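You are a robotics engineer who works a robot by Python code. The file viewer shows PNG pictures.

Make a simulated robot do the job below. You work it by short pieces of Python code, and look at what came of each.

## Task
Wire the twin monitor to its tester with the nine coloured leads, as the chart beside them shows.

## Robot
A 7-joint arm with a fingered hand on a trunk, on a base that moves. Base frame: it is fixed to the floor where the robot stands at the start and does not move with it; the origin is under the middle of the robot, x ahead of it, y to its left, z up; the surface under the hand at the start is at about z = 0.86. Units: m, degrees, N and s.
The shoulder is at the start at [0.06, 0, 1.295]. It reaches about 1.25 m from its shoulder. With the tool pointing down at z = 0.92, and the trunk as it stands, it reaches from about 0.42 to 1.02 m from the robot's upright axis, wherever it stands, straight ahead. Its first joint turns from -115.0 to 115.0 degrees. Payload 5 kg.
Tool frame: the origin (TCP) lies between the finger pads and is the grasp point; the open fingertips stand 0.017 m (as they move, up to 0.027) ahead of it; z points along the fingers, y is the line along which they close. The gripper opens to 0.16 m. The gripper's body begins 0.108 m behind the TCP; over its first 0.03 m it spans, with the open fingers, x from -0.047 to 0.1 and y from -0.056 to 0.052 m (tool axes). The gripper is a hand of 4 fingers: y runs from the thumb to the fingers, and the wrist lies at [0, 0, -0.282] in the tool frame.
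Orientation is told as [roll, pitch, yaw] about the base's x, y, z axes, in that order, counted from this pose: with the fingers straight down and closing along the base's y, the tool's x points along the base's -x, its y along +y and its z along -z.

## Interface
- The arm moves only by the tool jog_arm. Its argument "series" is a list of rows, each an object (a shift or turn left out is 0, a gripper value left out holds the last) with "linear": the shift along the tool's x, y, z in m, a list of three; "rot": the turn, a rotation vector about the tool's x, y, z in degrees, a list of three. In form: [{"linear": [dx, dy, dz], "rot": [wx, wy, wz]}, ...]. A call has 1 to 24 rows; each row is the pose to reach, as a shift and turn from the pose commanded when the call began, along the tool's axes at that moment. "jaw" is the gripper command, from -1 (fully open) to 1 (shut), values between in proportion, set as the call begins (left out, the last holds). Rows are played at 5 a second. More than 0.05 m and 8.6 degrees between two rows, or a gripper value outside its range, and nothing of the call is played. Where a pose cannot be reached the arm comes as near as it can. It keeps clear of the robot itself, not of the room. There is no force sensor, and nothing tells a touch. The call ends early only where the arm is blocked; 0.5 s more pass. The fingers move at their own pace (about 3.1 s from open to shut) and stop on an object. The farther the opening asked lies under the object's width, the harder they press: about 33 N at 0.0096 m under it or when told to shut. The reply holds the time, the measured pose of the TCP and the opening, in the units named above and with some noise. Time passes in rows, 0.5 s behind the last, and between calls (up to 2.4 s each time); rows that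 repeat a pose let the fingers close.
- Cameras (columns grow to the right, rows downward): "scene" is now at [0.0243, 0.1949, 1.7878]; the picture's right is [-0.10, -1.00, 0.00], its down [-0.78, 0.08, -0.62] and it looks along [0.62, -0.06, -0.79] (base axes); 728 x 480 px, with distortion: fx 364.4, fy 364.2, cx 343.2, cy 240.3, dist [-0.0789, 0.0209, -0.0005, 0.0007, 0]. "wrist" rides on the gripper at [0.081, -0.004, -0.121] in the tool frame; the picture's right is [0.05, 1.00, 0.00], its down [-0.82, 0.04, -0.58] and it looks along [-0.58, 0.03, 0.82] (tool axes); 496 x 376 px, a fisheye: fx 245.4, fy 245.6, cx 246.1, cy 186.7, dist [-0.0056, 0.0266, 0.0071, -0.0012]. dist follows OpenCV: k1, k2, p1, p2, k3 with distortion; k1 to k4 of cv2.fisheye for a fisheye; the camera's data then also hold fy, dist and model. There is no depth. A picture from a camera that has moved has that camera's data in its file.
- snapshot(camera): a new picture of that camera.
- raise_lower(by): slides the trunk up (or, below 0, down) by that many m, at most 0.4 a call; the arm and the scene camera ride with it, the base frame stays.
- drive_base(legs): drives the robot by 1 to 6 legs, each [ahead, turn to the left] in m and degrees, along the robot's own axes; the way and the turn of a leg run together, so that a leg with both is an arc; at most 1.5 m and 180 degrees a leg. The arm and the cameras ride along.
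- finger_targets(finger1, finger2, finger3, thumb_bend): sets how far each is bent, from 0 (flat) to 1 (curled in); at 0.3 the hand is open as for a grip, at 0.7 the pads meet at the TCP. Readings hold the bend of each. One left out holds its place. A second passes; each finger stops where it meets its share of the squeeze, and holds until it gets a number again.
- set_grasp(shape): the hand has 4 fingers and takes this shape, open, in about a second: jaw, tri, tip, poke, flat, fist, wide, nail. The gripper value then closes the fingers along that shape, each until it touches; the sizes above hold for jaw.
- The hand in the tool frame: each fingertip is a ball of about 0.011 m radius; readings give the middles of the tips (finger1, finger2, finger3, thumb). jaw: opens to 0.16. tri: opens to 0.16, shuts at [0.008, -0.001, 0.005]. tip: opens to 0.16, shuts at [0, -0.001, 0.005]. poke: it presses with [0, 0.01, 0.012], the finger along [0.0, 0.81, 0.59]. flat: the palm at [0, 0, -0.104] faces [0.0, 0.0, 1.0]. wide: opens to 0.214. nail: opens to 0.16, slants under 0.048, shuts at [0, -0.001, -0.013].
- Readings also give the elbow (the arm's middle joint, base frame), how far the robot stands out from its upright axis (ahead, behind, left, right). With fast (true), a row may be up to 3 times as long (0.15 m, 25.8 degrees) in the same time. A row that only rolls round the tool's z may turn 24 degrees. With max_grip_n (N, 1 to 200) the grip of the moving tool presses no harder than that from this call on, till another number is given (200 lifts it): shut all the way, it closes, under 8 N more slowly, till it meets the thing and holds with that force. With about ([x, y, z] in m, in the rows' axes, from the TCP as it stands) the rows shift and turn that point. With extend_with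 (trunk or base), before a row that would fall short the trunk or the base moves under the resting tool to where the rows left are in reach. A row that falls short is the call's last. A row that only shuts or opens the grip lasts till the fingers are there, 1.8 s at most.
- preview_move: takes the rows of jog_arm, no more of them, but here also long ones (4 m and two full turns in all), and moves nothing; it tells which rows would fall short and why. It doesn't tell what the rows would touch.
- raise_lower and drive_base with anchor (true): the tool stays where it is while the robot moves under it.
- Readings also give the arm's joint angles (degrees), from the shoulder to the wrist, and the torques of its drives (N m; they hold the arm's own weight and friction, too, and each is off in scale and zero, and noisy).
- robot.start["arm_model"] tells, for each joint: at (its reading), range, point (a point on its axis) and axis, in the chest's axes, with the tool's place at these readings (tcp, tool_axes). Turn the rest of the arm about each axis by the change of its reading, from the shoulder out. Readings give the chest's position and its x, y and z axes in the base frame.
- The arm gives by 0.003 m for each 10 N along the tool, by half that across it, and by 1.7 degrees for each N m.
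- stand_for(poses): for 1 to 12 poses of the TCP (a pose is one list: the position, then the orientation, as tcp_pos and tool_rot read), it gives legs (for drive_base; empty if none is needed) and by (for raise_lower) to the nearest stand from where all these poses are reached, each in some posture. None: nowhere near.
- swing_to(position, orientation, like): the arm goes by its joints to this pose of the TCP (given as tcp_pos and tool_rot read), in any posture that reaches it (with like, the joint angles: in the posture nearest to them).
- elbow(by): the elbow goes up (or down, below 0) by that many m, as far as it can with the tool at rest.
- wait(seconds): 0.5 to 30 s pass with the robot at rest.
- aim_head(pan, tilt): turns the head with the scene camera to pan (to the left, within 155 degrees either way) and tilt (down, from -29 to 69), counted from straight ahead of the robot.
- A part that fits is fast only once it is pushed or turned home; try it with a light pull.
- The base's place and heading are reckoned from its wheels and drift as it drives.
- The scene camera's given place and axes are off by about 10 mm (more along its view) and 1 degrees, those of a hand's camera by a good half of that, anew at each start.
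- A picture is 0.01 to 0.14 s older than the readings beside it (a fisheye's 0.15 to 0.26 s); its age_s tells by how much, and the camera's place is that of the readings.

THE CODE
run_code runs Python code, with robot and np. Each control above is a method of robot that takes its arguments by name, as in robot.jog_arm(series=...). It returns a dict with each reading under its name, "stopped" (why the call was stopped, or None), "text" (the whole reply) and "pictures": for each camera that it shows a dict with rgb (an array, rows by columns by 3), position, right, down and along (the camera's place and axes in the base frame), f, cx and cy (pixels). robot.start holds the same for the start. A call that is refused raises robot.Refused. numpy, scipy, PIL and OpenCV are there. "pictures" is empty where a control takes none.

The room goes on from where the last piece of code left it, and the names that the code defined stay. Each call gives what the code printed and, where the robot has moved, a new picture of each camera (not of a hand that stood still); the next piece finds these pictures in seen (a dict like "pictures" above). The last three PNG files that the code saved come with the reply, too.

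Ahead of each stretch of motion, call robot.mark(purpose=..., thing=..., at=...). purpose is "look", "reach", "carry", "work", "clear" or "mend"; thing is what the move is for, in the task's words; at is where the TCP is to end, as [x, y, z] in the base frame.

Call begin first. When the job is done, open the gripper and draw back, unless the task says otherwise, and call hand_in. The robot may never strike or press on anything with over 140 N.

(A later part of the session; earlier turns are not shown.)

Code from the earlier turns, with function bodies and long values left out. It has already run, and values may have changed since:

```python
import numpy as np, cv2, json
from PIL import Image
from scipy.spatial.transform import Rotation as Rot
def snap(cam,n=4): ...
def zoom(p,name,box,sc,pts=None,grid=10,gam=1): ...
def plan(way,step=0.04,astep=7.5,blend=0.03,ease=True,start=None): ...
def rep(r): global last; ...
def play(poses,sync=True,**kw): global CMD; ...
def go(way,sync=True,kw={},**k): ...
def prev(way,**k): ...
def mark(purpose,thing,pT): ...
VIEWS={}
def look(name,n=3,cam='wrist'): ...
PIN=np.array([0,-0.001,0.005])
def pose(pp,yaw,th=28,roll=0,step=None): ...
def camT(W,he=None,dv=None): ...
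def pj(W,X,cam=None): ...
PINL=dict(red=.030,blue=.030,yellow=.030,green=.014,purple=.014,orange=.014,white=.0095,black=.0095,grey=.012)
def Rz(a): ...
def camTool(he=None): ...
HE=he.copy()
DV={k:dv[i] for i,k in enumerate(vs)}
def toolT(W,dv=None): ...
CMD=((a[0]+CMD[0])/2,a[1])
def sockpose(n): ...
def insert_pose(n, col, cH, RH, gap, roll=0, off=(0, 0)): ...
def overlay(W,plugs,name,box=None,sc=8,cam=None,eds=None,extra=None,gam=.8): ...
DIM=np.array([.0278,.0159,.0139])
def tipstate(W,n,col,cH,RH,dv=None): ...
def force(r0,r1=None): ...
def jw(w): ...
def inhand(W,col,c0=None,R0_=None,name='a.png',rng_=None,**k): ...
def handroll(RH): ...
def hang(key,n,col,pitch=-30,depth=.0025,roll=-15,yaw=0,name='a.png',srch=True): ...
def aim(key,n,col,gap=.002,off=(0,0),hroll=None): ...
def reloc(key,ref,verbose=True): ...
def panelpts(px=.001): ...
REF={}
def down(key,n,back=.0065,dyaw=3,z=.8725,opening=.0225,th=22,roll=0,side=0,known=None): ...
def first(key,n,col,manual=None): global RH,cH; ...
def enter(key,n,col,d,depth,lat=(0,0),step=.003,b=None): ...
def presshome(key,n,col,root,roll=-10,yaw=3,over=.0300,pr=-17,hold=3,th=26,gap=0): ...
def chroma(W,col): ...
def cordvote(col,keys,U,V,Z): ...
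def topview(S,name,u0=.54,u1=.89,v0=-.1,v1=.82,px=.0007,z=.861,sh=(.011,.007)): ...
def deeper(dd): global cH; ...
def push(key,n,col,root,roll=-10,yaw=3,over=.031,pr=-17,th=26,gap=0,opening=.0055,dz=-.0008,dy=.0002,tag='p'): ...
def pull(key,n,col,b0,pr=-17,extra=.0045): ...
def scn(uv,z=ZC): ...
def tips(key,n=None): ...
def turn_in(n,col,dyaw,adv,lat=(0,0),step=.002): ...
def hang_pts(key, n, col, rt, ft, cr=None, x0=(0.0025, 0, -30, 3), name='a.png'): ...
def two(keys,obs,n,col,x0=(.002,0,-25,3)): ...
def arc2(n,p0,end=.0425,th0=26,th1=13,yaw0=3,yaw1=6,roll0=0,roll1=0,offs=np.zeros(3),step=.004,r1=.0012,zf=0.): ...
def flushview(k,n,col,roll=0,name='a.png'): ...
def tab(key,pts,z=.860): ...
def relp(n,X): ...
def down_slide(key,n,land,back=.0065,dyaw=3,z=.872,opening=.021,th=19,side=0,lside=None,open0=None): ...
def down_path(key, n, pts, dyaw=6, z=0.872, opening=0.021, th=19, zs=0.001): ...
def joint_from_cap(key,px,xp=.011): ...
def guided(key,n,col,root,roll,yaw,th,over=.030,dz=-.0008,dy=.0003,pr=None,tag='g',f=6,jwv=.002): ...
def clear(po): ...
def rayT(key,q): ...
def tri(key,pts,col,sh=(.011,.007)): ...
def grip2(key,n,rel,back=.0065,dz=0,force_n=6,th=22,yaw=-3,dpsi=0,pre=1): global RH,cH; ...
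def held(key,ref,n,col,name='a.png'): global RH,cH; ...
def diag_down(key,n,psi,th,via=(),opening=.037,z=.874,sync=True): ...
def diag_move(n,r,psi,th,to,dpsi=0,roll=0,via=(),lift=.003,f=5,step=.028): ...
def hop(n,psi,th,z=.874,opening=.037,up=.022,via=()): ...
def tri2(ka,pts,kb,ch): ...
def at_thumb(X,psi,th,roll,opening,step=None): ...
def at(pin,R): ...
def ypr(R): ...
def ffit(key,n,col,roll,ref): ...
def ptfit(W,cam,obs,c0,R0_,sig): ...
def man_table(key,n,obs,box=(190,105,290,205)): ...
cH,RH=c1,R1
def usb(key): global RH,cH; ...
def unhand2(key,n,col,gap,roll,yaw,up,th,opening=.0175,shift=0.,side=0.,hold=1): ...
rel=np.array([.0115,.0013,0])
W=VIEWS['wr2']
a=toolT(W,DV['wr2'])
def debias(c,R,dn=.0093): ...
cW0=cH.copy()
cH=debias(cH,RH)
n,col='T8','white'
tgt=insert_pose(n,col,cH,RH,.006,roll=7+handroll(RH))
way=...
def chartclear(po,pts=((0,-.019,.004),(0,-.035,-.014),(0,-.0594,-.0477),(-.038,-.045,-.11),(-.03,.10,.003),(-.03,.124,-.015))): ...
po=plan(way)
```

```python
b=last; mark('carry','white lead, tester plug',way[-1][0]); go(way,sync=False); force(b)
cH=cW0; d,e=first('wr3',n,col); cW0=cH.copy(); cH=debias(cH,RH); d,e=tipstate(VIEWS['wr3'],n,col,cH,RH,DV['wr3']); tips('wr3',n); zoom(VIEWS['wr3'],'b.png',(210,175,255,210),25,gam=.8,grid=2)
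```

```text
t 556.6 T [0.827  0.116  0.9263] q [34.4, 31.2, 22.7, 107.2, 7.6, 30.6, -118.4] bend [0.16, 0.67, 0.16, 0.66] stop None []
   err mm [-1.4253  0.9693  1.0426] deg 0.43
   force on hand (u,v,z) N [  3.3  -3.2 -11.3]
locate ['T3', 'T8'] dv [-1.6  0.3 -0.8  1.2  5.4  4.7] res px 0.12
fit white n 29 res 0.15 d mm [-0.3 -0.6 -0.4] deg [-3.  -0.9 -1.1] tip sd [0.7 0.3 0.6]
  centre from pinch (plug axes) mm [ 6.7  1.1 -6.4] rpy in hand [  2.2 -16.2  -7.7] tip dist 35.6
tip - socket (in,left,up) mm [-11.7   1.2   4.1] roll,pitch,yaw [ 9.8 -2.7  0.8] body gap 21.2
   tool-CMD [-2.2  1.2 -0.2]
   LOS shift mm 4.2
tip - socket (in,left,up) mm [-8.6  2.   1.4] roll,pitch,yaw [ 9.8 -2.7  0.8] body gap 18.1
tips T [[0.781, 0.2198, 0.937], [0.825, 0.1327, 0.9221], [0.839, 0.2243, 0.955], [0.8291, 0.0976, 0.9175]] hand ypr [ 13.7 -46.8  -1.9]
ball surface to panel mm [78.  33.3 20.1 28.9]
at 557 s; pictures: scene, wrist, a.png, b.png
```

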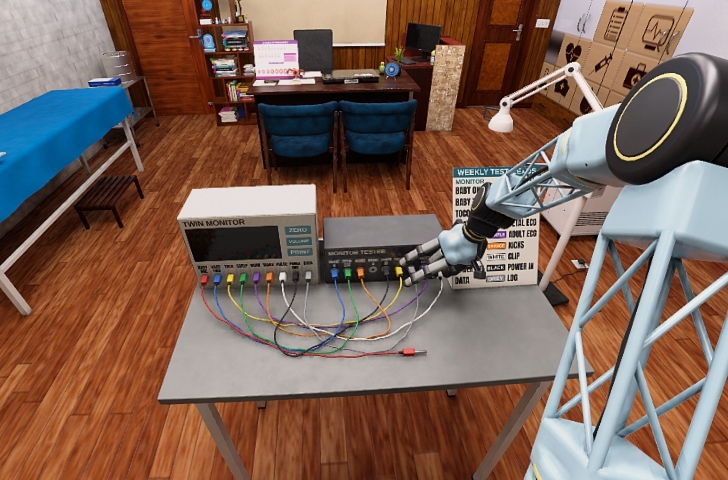

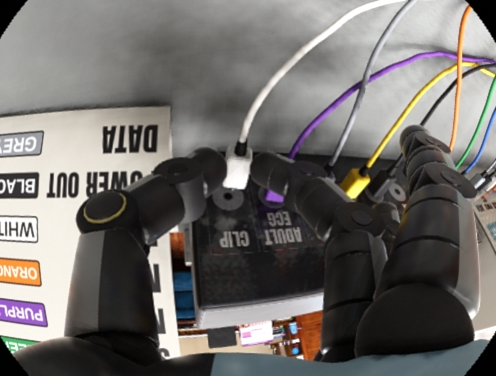

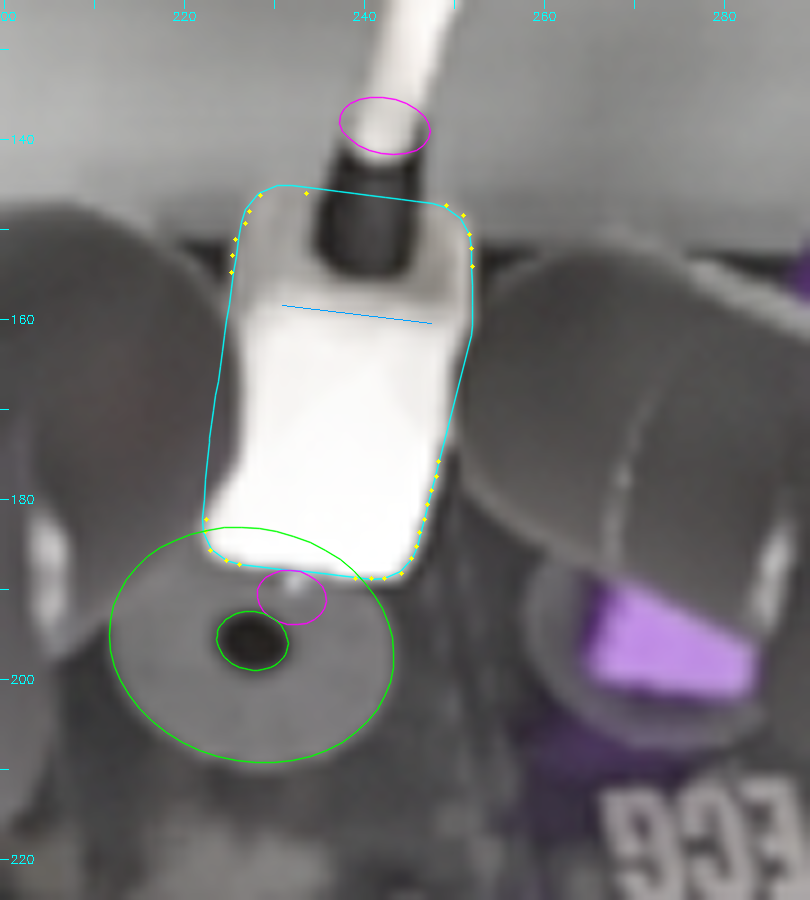

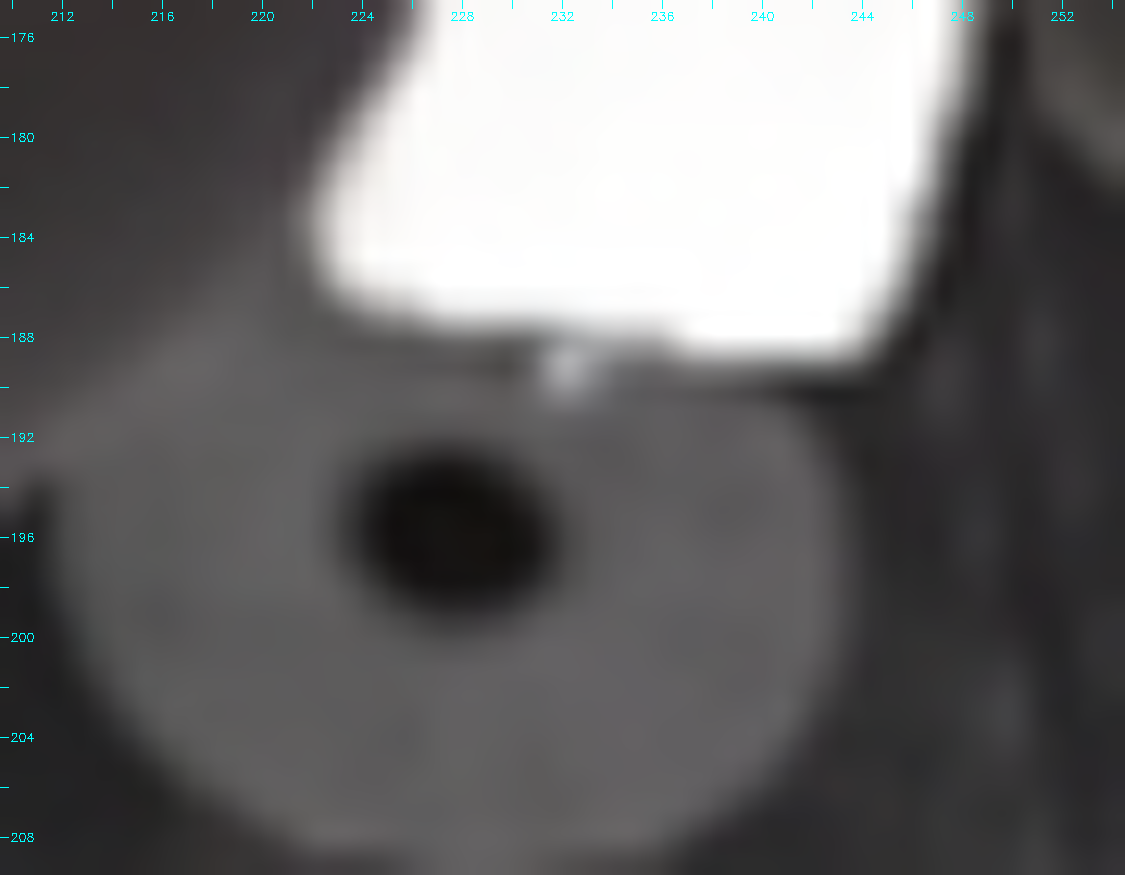

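```python
dvl=DV['wr3'].copy(); dv2=reloc('wr3','pr3'); tipstate(VIEWS['wr3'],n,col,cH,RH,dv2); DV['wr3']=dvl
def heldW(key):
    global cH,RH,cW0
    W=look(key,n=6); dv=reloc(key,REF[n]); a=toolT(W,dv)
    cW0,RH=inhand(W,col,cW0,RH,sig=(.0008,.0008,.0008,2,2,2),name=None,rads=(2.5,2,1.5)); cH=debias(cW0,RH); d,e=tipstate(W,n,col,cH,RH,dv); print('   tool-CMD',((a[0]-CMD[0])*1000).round(1))
    u,v=pj(W,sockpose(n)[0],camT(W,HE,dv))[0]
    A=overlay(W,[(col,cH,RH)],None,(210,120,270,210),9,camTool(),[],extra=(camT(W,HE,dv),[n]),gam=.6)
    B=zoom(W,None,(217,176,247,206),27,gam=.7,grid=2); Image.fromarray(np.hstack([A,B])).save('a.png'); print('   hole px',round(u,1),round(v,1),'tip px',pj(W,cH+RH[:,0]*(DIM[0]/2+PINL[col]),camTool())[0].round(1)); tips(key,n); return d,e
aim('wr3',n,col,gap=.002,off=(0,0)); d,e=heldW('wr4'); print(ypr(CMD[1]))
```

```text
reloc wr3 on pr3 n 2500 corr 0.69 dv [-2.6  0.3 -0.6  2.8  5.3  3. ]
tip - socket (in,left,up) mm [-9.5  1.9  1.7] roll,pitch,yaw [ 9.9 -2.7  0.7] body gap 19.0
t 557.5 T [0.8343 0.1138 0.9259] q [32.1, 32.2, 20.7, 104.3, 6.1, 34.2, -115.8] bend [0.14, 0.67, 0.15, 0.66] stop None []
   err mm [ 0.867  -0.936   0.5961] deg 0.57
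   force on hand (u,v,z) N [ 1.5  1.  -2.8]
reloc wr4 on wr3 n 2500 corr 0.64 dv [-0.4  0.  -0.2  0.6  0.2  1.1]
fit white n 32 res 0.11 d mm [-0.  -0.1 -0. ] deg [-0.3 -0.2 -0.4] tip sd [0.5 0.3 0.4]
  centre from pinch (plug axes) mm [ 6.7  1.1 -6.4] rpy in hand [  2.  -16.4  -8.1] tip dist 35.6
   LOS shift mm 4.2
tip - socket (in,left,up) mm [-0.7 -1.7  0.5] roll,pitch,yaw [ 9.2 -0.6 -0.2] body gap 10.2
   tool-CMD [ 1.3 -1.5  0.1]
   hole px 233.8 190.4 tip px [231.7 190.4]
tips T [[0.7915, 0.2185, 0.9389], [0.8335, 0.1296, 0.9224], [0.8494, 0.2224, 0.9549], [0.837, 0.0944, 0.9179]] hand ypr [ 13.2 -44.6  -2.2]
ball surface to panel mm [67.5 24.7  9.7 20.9]
[ 6.9 15.   9.7]
at 557 s; pictures: scene, wrist, a.png
```

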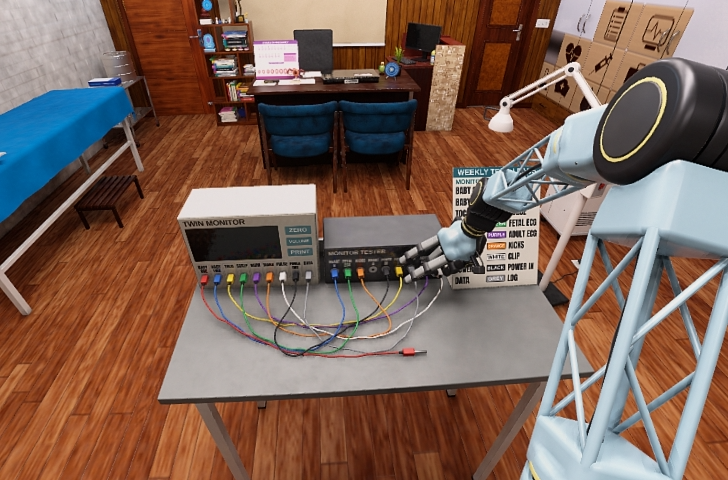

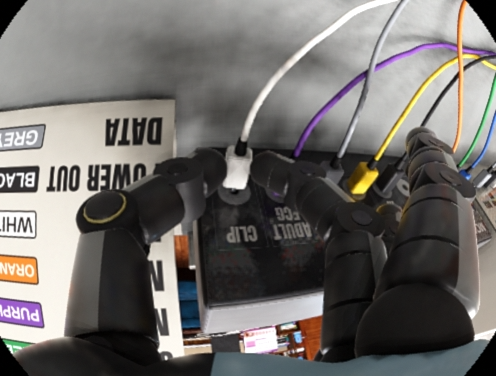

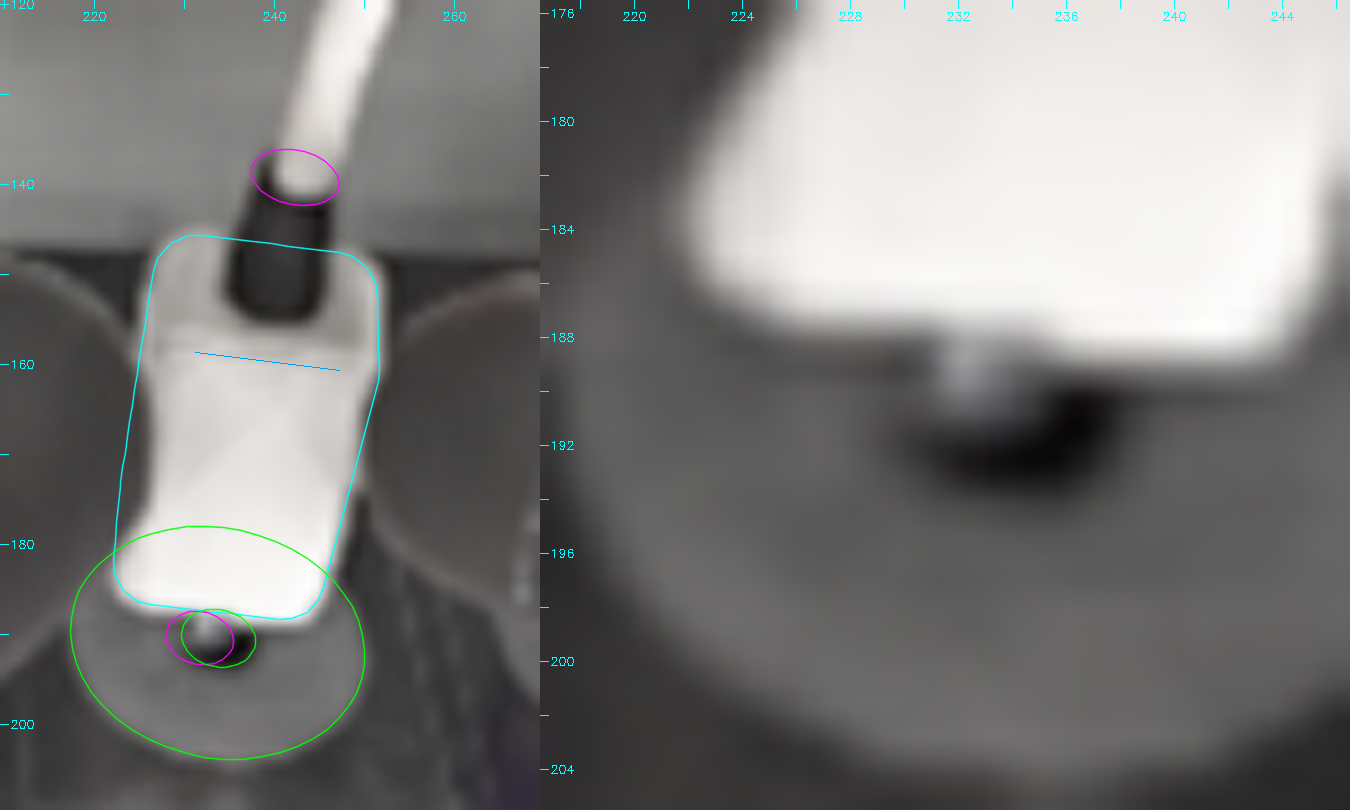

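```python
s,Rs_=sockpose(n); b0=last; l=Rs_@np.array([0,.0008,.0002]); po=[(CMD[0]+l+Rs_[:,0]*x,CMD[1]) for x in(.0005,.0022,.004)]
mark('carry','white lead, tester plug',po[-1][0]); play(po,sync=False); force(b0); d,e=heldW('wr5')
```

```text
t 558.5 T [0.8378 0.1144 0.9273] q [31.8, 32.5, 20.6, 103.7, 5.9, 34.5, -115.5] bend [0.14, 0.67, 0.15, 0.66] stop None []
   err mm [ 0.3159 -1.0473  1.7961] deg 0.57
   force on hand (u,v,z) N [-1.1 -0.1 -1.1]
reloc wr5 on wr3 n 2500 corr 0.62 dv [-1.1  0.2 -0.2  2.1  3.5  3.3]
fit white n 32 res 0.11 d mm [-0.1  0.  -0.7] deg [ 0.3  1.6 -0.5] tip sd [0.5 0.3 0.4]
  centre from pinch (plug axes) mm [ 6.3  1.1 -7.6] rpy in hand [  2.4 -14.8  -8.6] tip dist 35.7
   LOS shift mm 3.5
tip - socket (in,left,up) mm [ 2.   0.8 -0.8] roll,pitch,yaw [ 9.7  1.2 -0.3] body gap 7.5
   tool-CMD [ 0.6  0.2 -0.4]
   hole px 230.9 188.0 tip px [231.5 188.9]
tips T [[0.7946, 0.2208, 0.9389], [0.8368, 0.132, 0.9221], [0.8526, 0.2248, 0.9548], [0.8413, 0.0967, 0.9187]] hand ypr [ 13.4 -44.5  -2.2]
ball surface to panel mm [64.4 21.5  6.6 16.6]
at 558 s; pictures: scene, wrist, a.png
```

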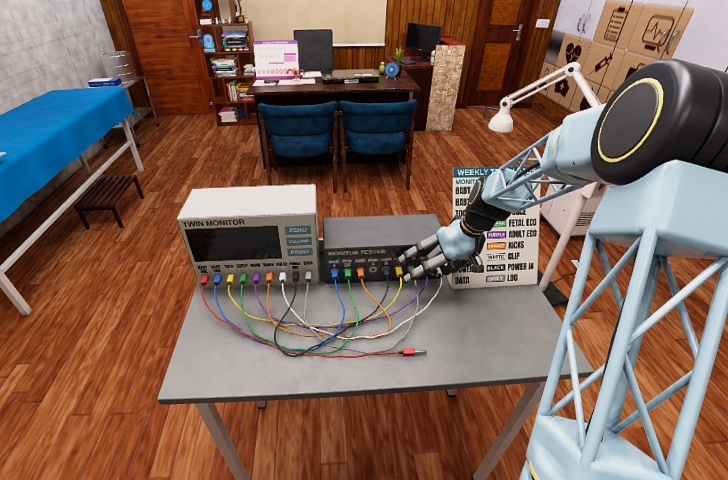

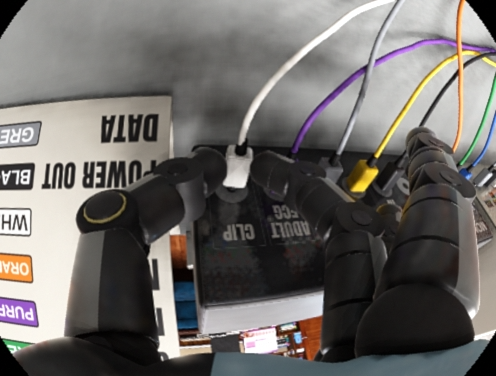

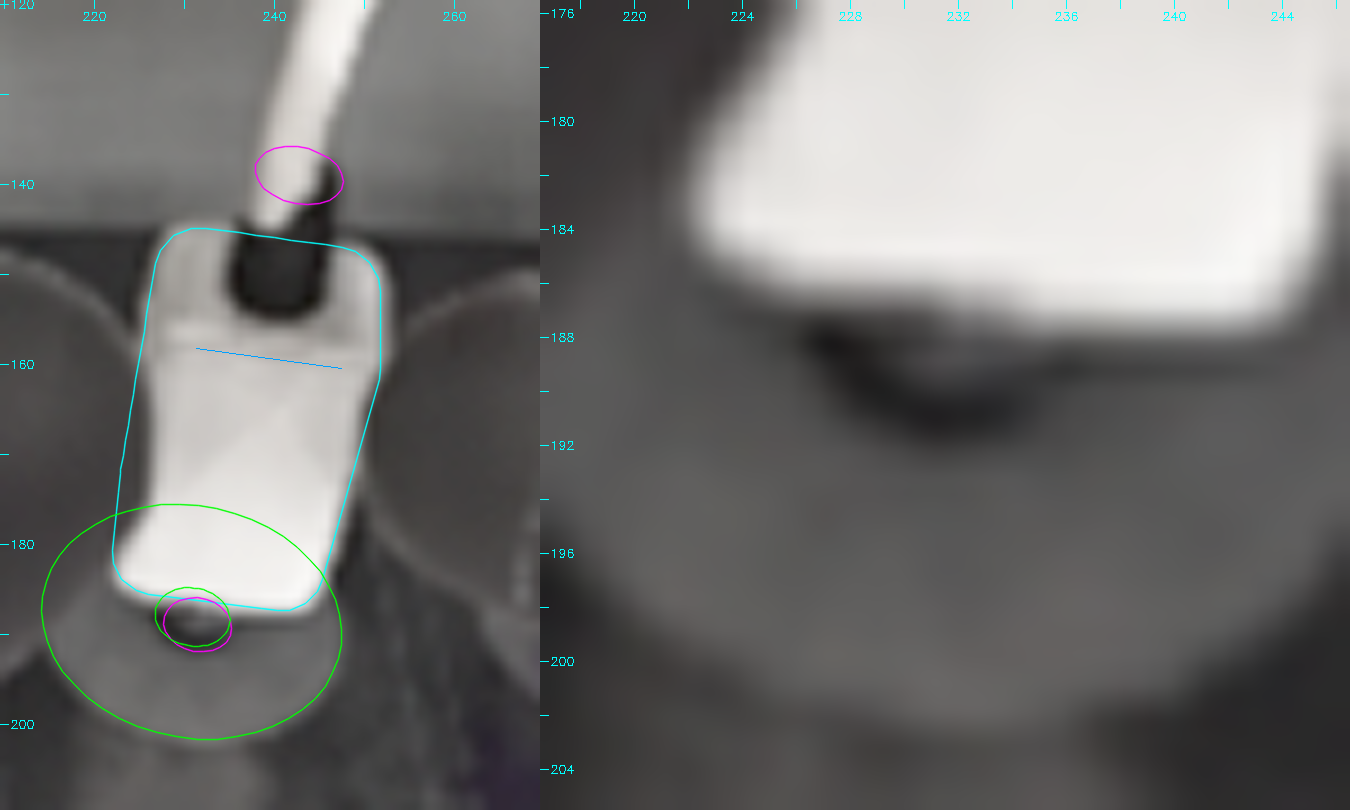

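```python
l=Rs_@np.array([0,-.0006,.001]); po=[(CMD[0]+l+Rs_[:,0]*x,CMD[1]) for x in(0,.0015,.0032)]
mark('carry','white lead, tester plug',po[-1][0]); play(po,sync=False); force(b0); d,e=heldW('wr6')
```

```text
t 559.5 T [0.8422 0.1152 0.9284] q [31.5, 32.7, 20.5, 103.1, 5.7, 34.9, -115.1] bend [0.14, 0.68, 0.15, 0.66] stop None []
   err mm [1.5194 0.3505 1.8961] deg 0.64
   force on hand (u,v,z) N [-3.6 -0.6 -0.2]
reloc wr6 on wr3 n 2500 corr 0.59 dv [ 0.5 -0.1 -0.1  0.3  0.2  1.1]
fit white n 30 res 0.1 d mm [-1.7  0.1 -1.4] deg [-1.   1.8 -1. ] tip sd [0.5 0.3 0.4]
  centre from pinch (plug axes) mm [ 4.9  0.9 -8.8] rpy in hand [  1.7 -12.9  -9.5] tip dist 34.6
   LOS shift mm 1.7
tip - socket (in,left,up) mm [ 3.1 -0.3  0.4] roll,pitch,yaw [ 8.6  3.  -1.2] body gap 6.4
   tool-CMD [1.5 0.1 0.7]
   hole px 232.4 181.9 tip px [231.5 185.2]
tips T [[0.7984, 0.2201, 0.9406], [0.8409, 0.1313, 0.9242], [0.857, 0.2246, 0.9562], [0.8453, 0.097, 0.9211]] hand ypr [ 13.3 -44.6  -2.3]
ball surface to panel mm [60.6 17.3  2.1 12.6]
at 559 s; pictures: scene, wrist, a.png
```

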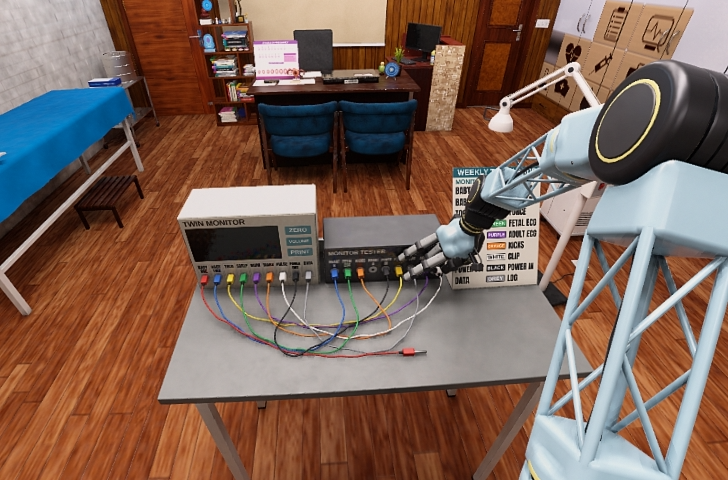

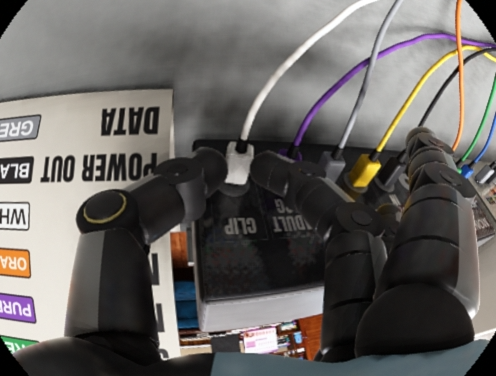

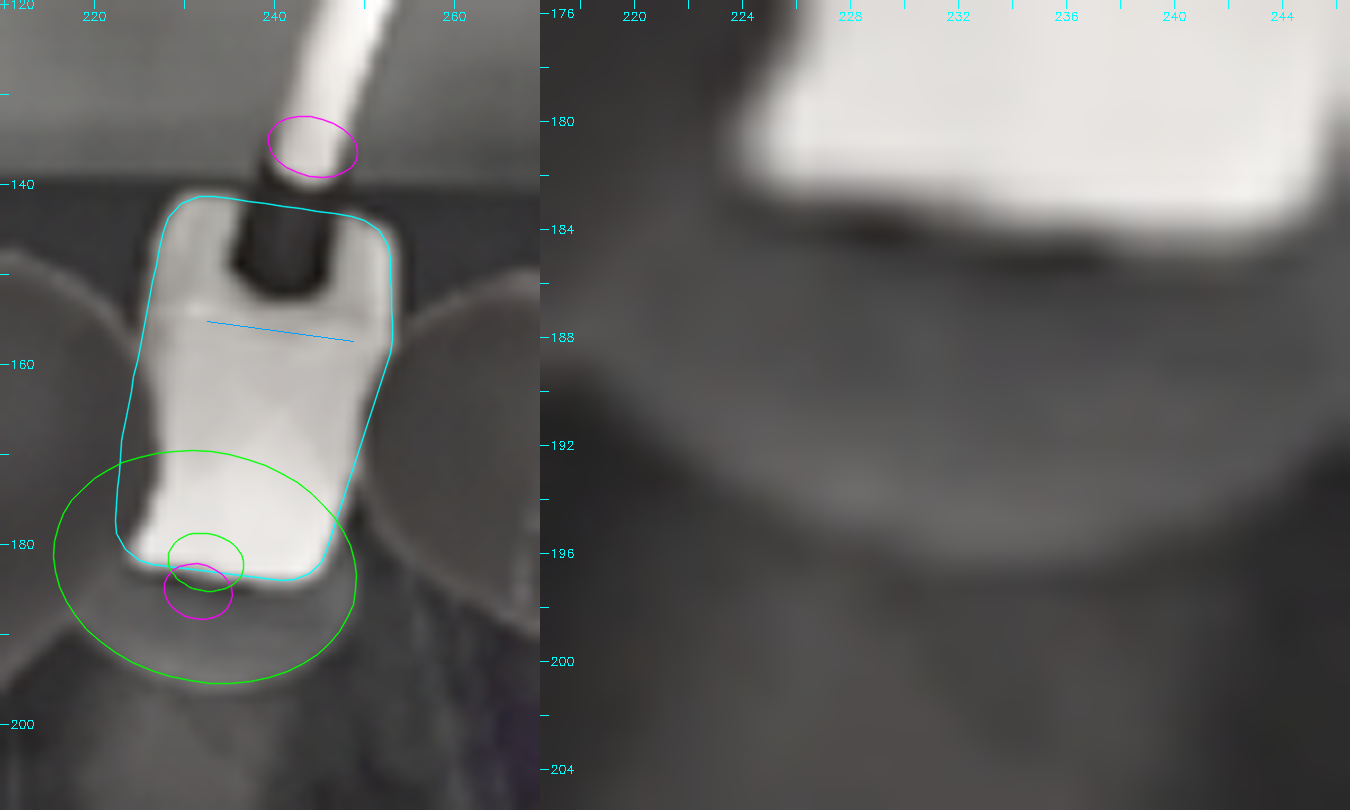

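```python
Q=Rz(2); l=Rs_@np.array([0,.0002,-.001]); p0=CMD[0].copy(); R_=CMD[1]
def about(Q,p,R): return s+Q@(p-s),Q@R
po=[(p0+l*.6-Rs_[:,0]*.0005,R_),(p0+l-Rs_[:,0]*.0005,R_)]
for f,x in((.6,.0012),(1,.003)):
    p,R=about(Rz(2*f),p0,R_); po.append((p+l+Rs_[:,0]*x,R))
mark('work','white lead, tester plug',po[-1][0]); play(po,sync=False,jaw=jw(.004),max_grip_n=13); force(b0); d,e=heldW('wr7')
```

```text
t 560.6 T [0.843  0.1127 0.9271] q [31.9, 33.3, 21.0, 102.3, 5.3, 35.6, -116.6] bend [0.27, 0.69, 0.26, 0.66] stop None []
   err mm [-0.6979 -1.3049  1.5961] deg 0.56
   force on hand (u,v,z) N [-7.5 -1.7  0.2]
reloc wr7 on wr3 n 2500 corr 0.63 dv [-0.4  0.1  0.4  0.4 -0.6 -0.3]
fit white n 25 res 0.16 d mm [-0.6 -0.   0.6] deg [ 0.7 -1.2 -1. ] tip sd [0.5 0.3 0.5]
  centre from pinch (plug axes) mm [ 3.7  1.2 -8.4] rpy in hand [  2.6 -14.1 -10.6] tip dist 31.6
   LOS shift mm 2.4
tip - socket (in,left,up) mm [ 4.9 -0.7  0.2] roll,pitch,yaw [ 9.   2.  -0.8] body gap 4.6
   tool-CMD [0.3 0.1 1. ]
   hole px 233.0 181.0 tip px [231.  185.8]
tips T [[0.8017, 0.2045, 0.93], [0.8428, 0.1285, 0.9238], [0.859, 0.2108, 0.9446], [0.8481, 0.0975, 0.9201]] hand ypr [ 13.  -44.6  -0.4]
ball surface to panel mm [57.2 15.4  0.   9.8]
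at 561 s; pictures: scene, wrist, a.png
```

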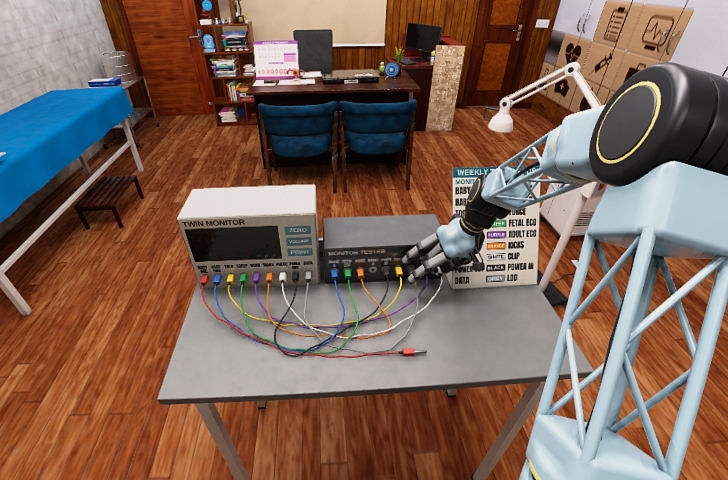

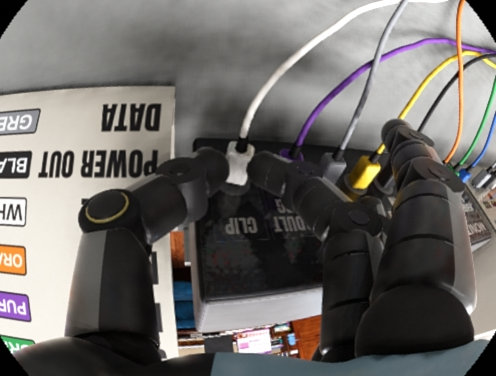

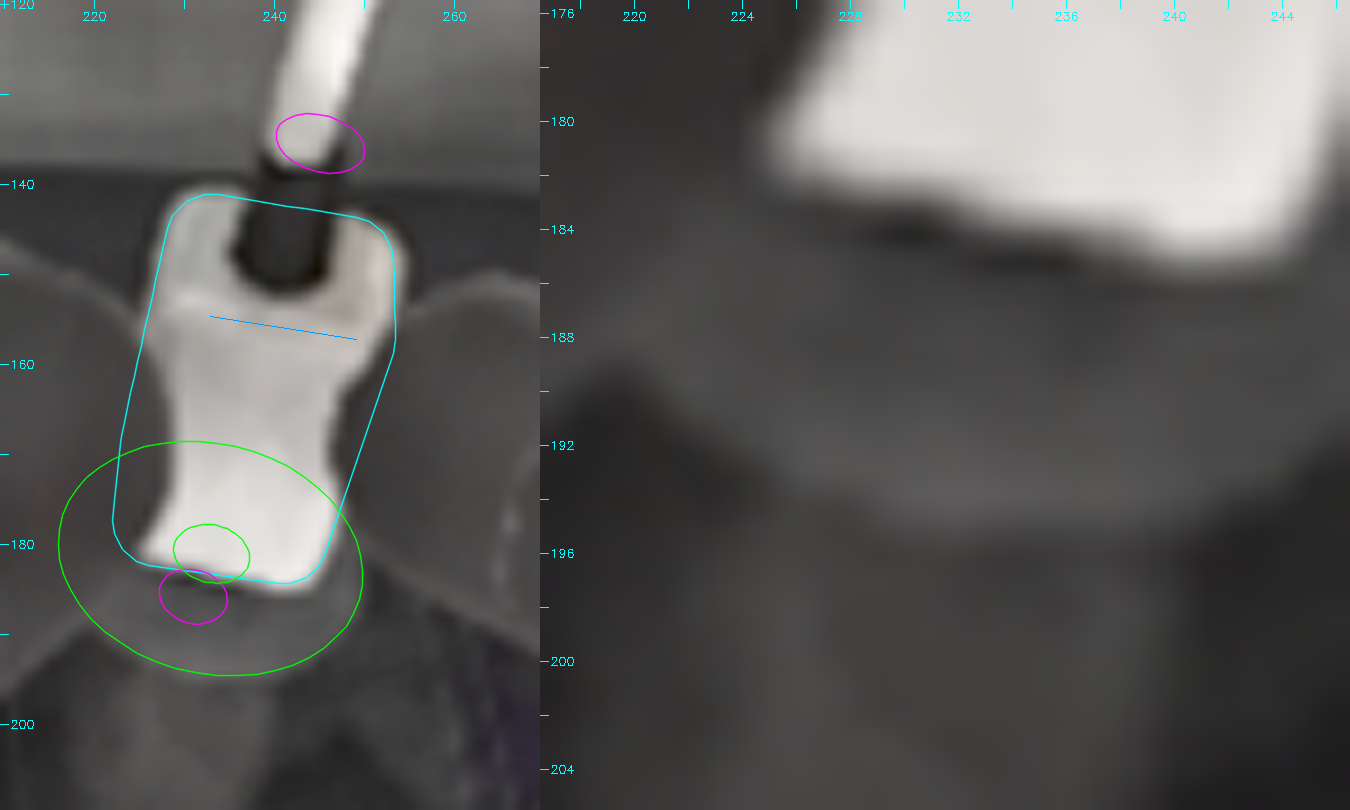

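```python
p0=CMD[0].copy(); R_=CMD[1]; l=Rs_@np.array([0,.0006,-.0006]); po=[]
for f,x in((.6,.0012),(1,.0025),(1,.0038)):
    p,R=about(Rz(2.2*f),p0,R_); po.append((p+l+Rs_[:,0]*x,R))
chartclear(po)
mark('work','white lead, tester plug',po[-1][0]); play(po,sync=False,jaw=jw(.003),max_grip_n=16); force(b0); d,e=heldW('wr8')
```

```text
chart clearance mm [ 2  1 -1]
t 561.4 T [0.8451 0.1123 0.9276] q [32.4, 34.0, 21.6, 101.3, 4.8, 36.9, -118.3] bend [0.27, 0.69, 0.27, 0.66] stop None []
   err mm [-2.5539 -1.2473  2.6961] deg 0.44
   force on hand (u,v,z) N [-13.7  -1.8   2.9]
reloc wr8 on wr3 n 2500 corr 0.52 dv [-0.7  0.2 -0.7 -2.5 -0.2  0.7]
fit white n 26 res 0.2 d mm [-0.5  0.2  0.6] deg [ 0.5 -0.8  0.3] tip sd [0.5 0.4 0.4]
  centre from pinch (plug axes) mm [ 3.4  1.7 -8.1] rpy in hand [  3.1 -14.9 -10.3] tip dist 32.4
   LOS shift mm 3.2
tip - socket (in,left,up) mm [ 5.9 -0.7 -0.4] roll,pitch,yaw [9.4 1.5 1.7] body gap 3.6
   tool-CMD [-2.5 -0.9  0.7]
   hole px 234.1 181.4 tip px [231.5 186.4]
tips T [[0.7993, 0.2013, 0.9291], [0.8433, 0.127, 0.9229], [0.8563, 0.2099, 0.9434], [0.8494, 0.0953, 0.9196]] hand ypr [ 12.8 -44.3   2. ]
ball surface to panel mm [59.6 14.9  2.7  8.5]
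at 561 s; pictures: scene, wrist, a.png
```

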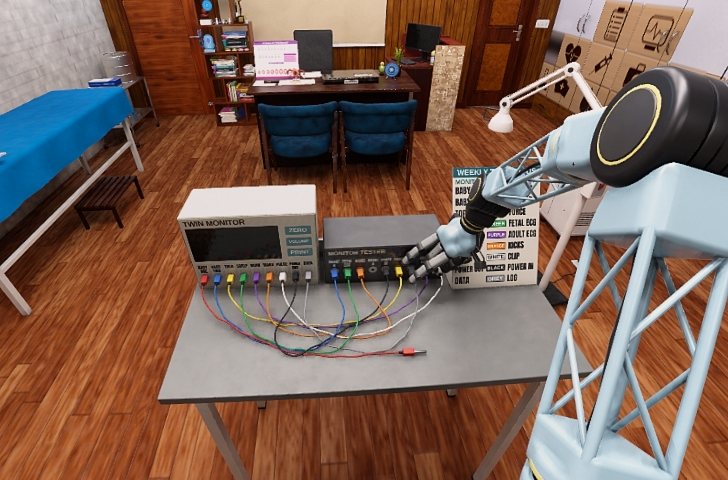

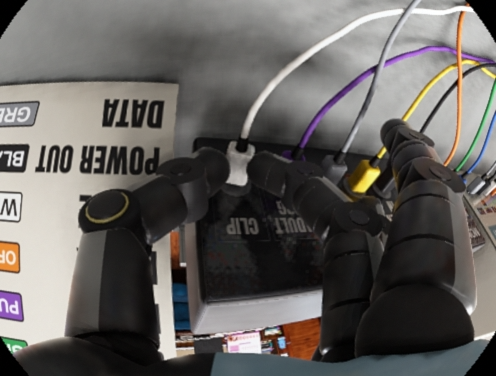

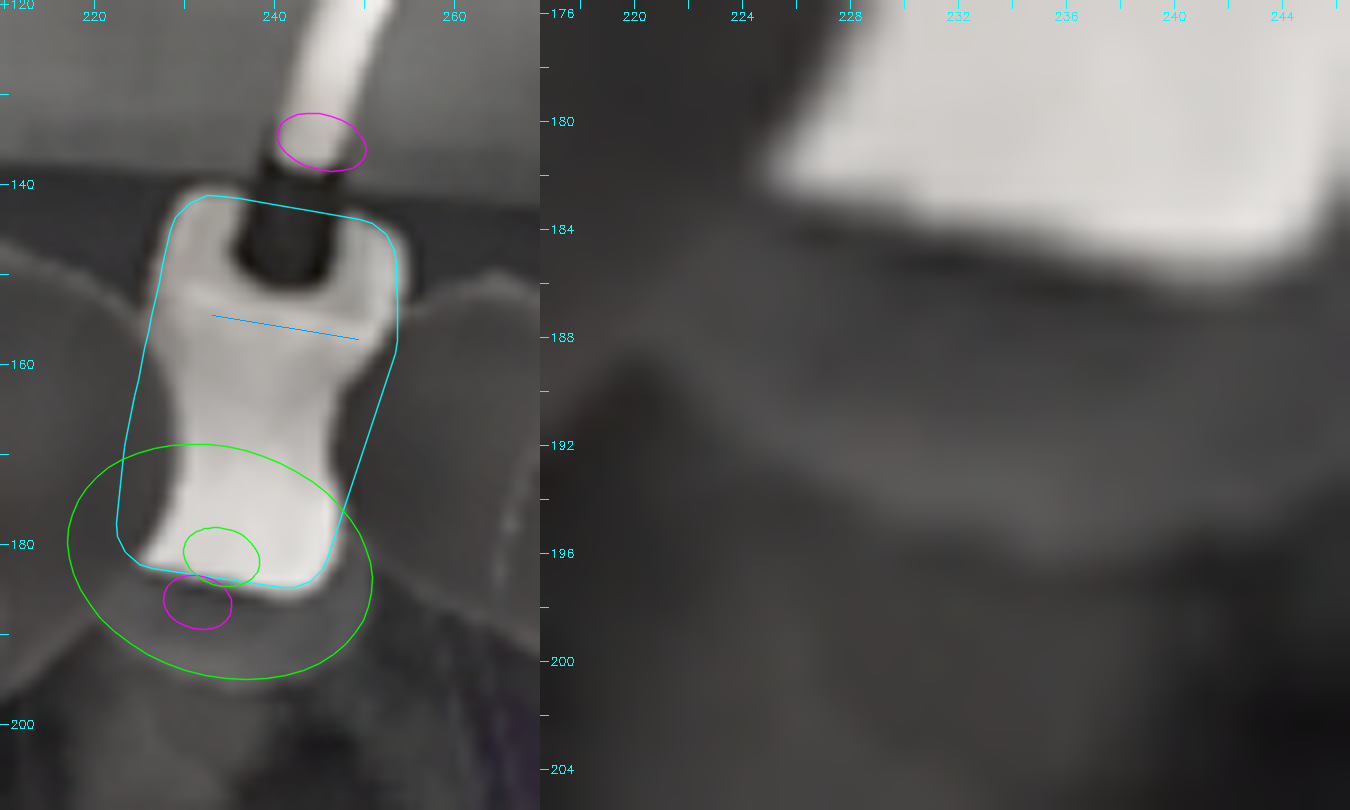

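```python
unhand2('wr8',n,col,.005,roll=6,yaw=5,up=-.007,th=21,opening=.018,shift=0,side=.0005,hold=2); force(b0)
S=snap('scene',6); zoom(S,'b.png',(400,150,560,310),6,gam=.9)
```

```text
t 563.9 T [0.8238 0.1157 0.9094] q [32.0, 30.2, 20.6, 112.0, 6.3, 21.3, -114.7] bend [0.02, 0.66, 0.02, 0.66] stop None []
   err mm [ 2.0547 -0.8856  1.194 ] deg 0.25
reloc wr8u on wr3 n 2500 corr 0.68 dv [-1.2 -1.6 -0.  -1.7  2.2 -1.5]
pinch-socket [-43.4  -0.5  -6.9] tool-CMD [ 2.1 -0.6  0.6]
   force on hand (u,v,z) N [-0.9 -0.   1.2]
at 564 s; pictures: scene, wrist, a.png, b.png
```

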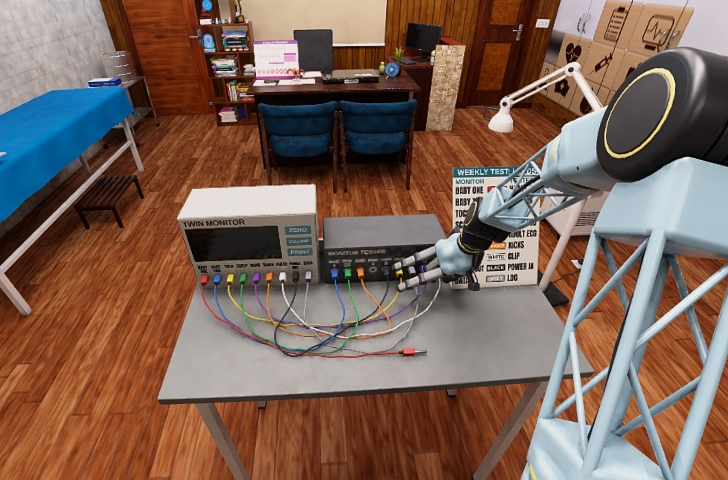

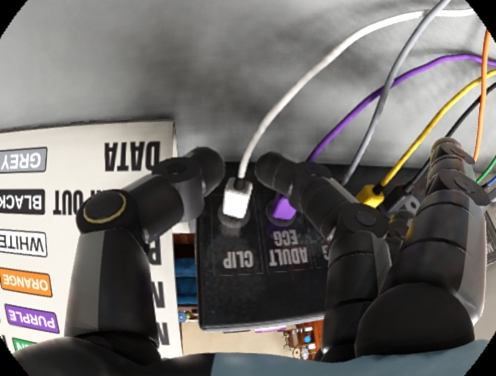

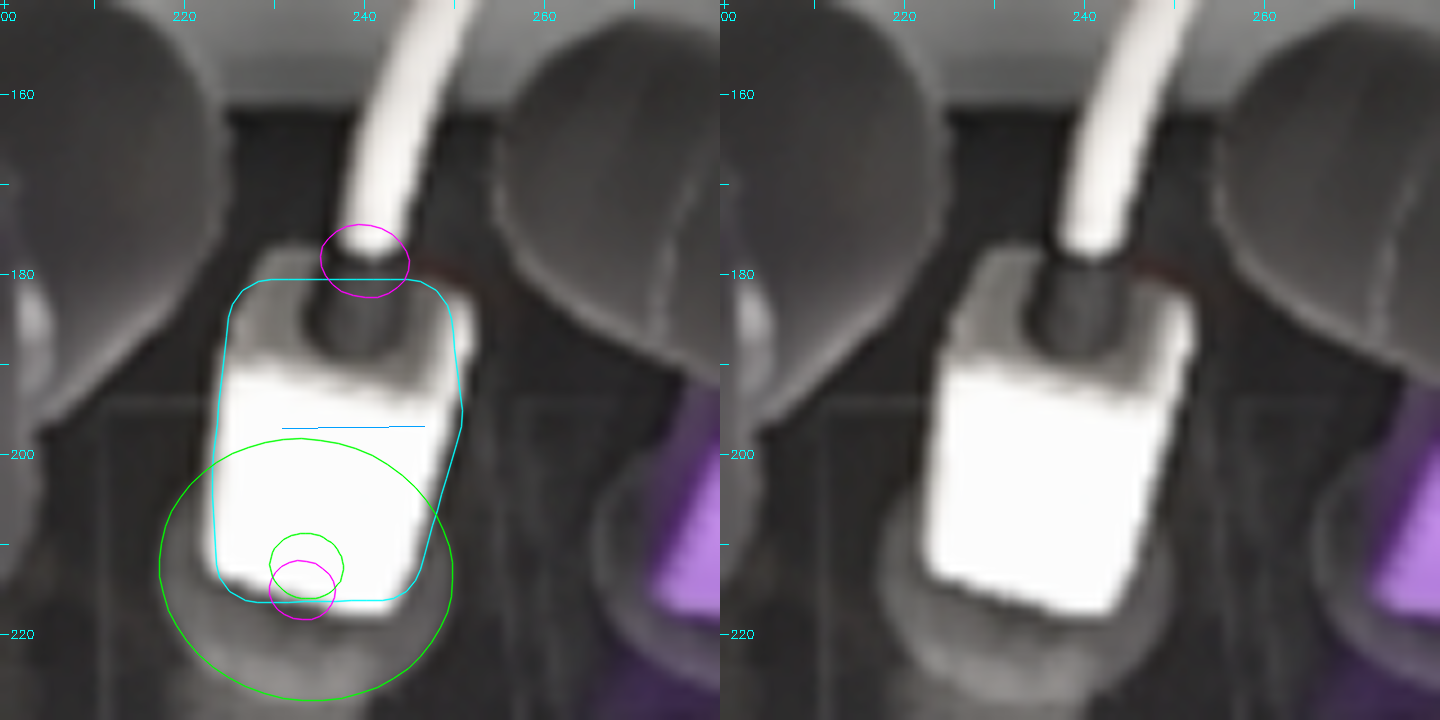

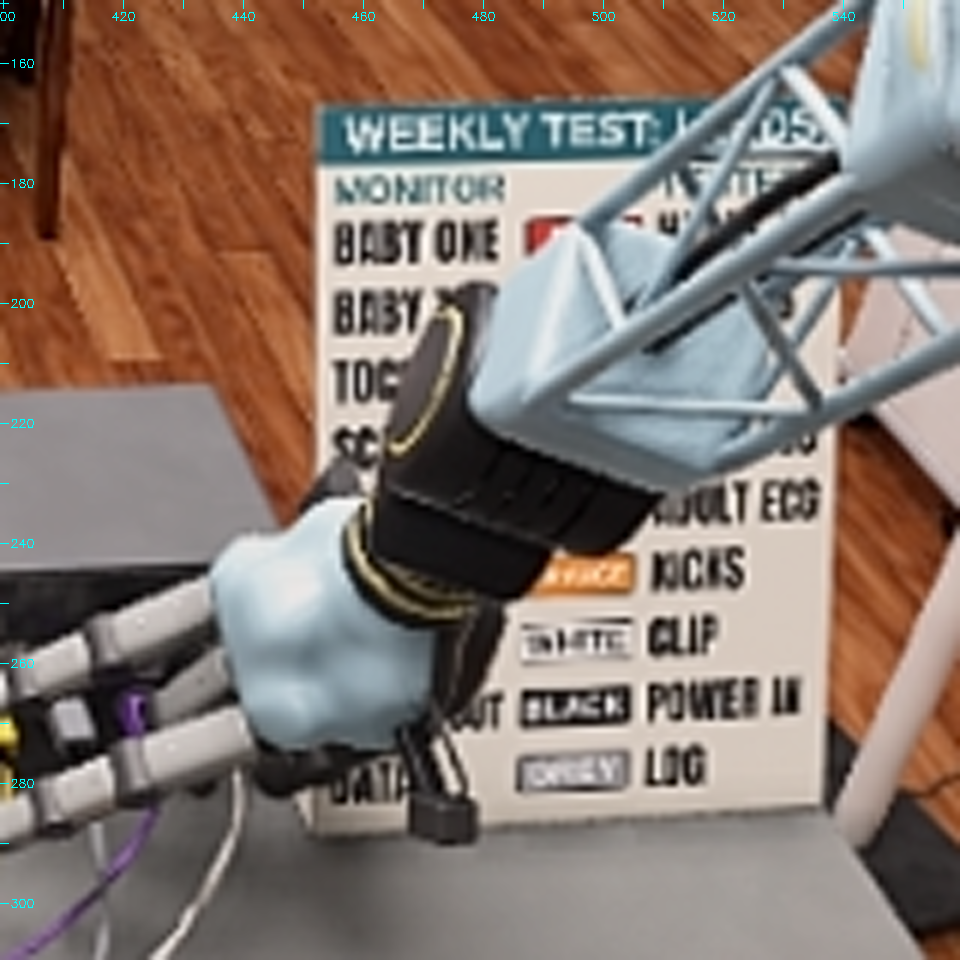

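```python
xh,root=hang_pts('wr8u',n,col,(236.7,193.8),(233.2,216.0),(240.7,175.8),x0=(.0045,14,-5,0),name='a.png')
x=hang('wr8u',n,col,pitch=-5,depth=.0045,roll=14,name='b.png')
```

```text
hang: pin in 4.3 mm, roll 13.5 pitch -3.7 yaw -0.3 off [0.1 0.1] cord root - socket [-41.9   0.8  -2.6] res [ 0.3 -0.4 -0.4  0.  -0.1 -0.2  0.1 -0.1  0.3  0.1 -0.6  0.9]
  hang: pin in 3.5 mm, roll 19.7 pitch -4.3 yaw -0.4 off [0.  1.2] cord root - socket [-42.7   0.7  -2.1] n 54
at 564 s; pictures: a.png, b.png
```

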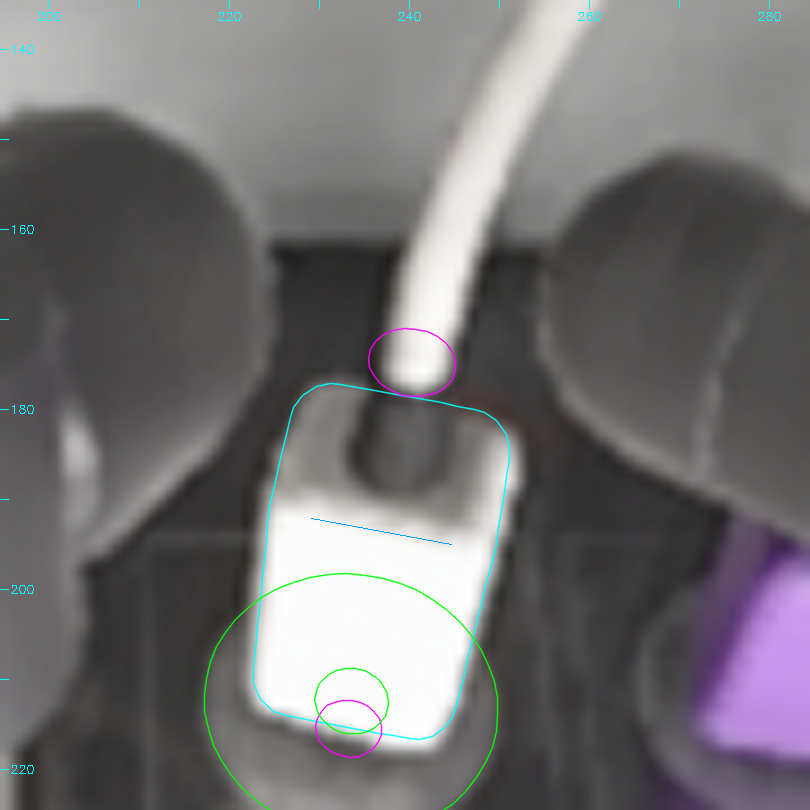

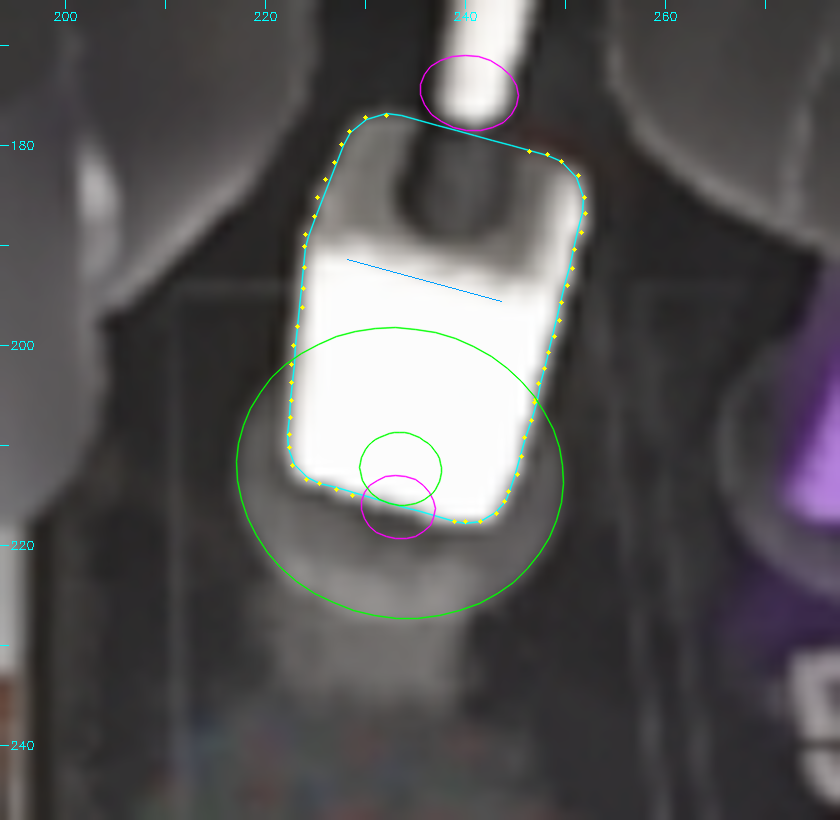

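```python
root=s+[-.0422,.0008,-.0028]
chartclear([pose(s+[-.034,0,0],5,21,8)])
b0=guided('wr8u',n,col,root,8,5,21,over=.029,dz=-.0003,pr=16); flushview('wr8ug',n,col,roll=16,name='b.png'); tips('wr8ug',n)
```

```text
chart clearance mm [14]
t 566.3 T [0.8304 0.1145 0.9157] q [33.8, 31.2, 22.4, 109.8, 7.3, 23.9, -115.5] bend [0.24, 0.69, 0.22, 0.7] stop None []
   err mm [-7.8638 -2.617   0.6762] deg 0.25
   force on hand (u,v,z) N [-29.9  -1.8   7.1]
   tool-CMD [-7.1 -1.6  0.1] pinch-socket [-36.1  -0.9  -0.6] tips 24.5
   wr8ug front face (in,left,up) [1.  0.1 0.2] rpy [14.2  0.1 -1.3]
tips T [[0.7958, 0.211, 0.9154], [0.8326, 0.1284, 0.9101], [0.8512, 0.215, 0.938], [0.8343, 0.1039, 0.9089]] hand ypr [ 12.4 -50.2  -4.7]
ball surface to panel mm [63.2 25.6  7.9 23.7]
at 566 s; pictures: scene, wrist, a.png, b.png
```

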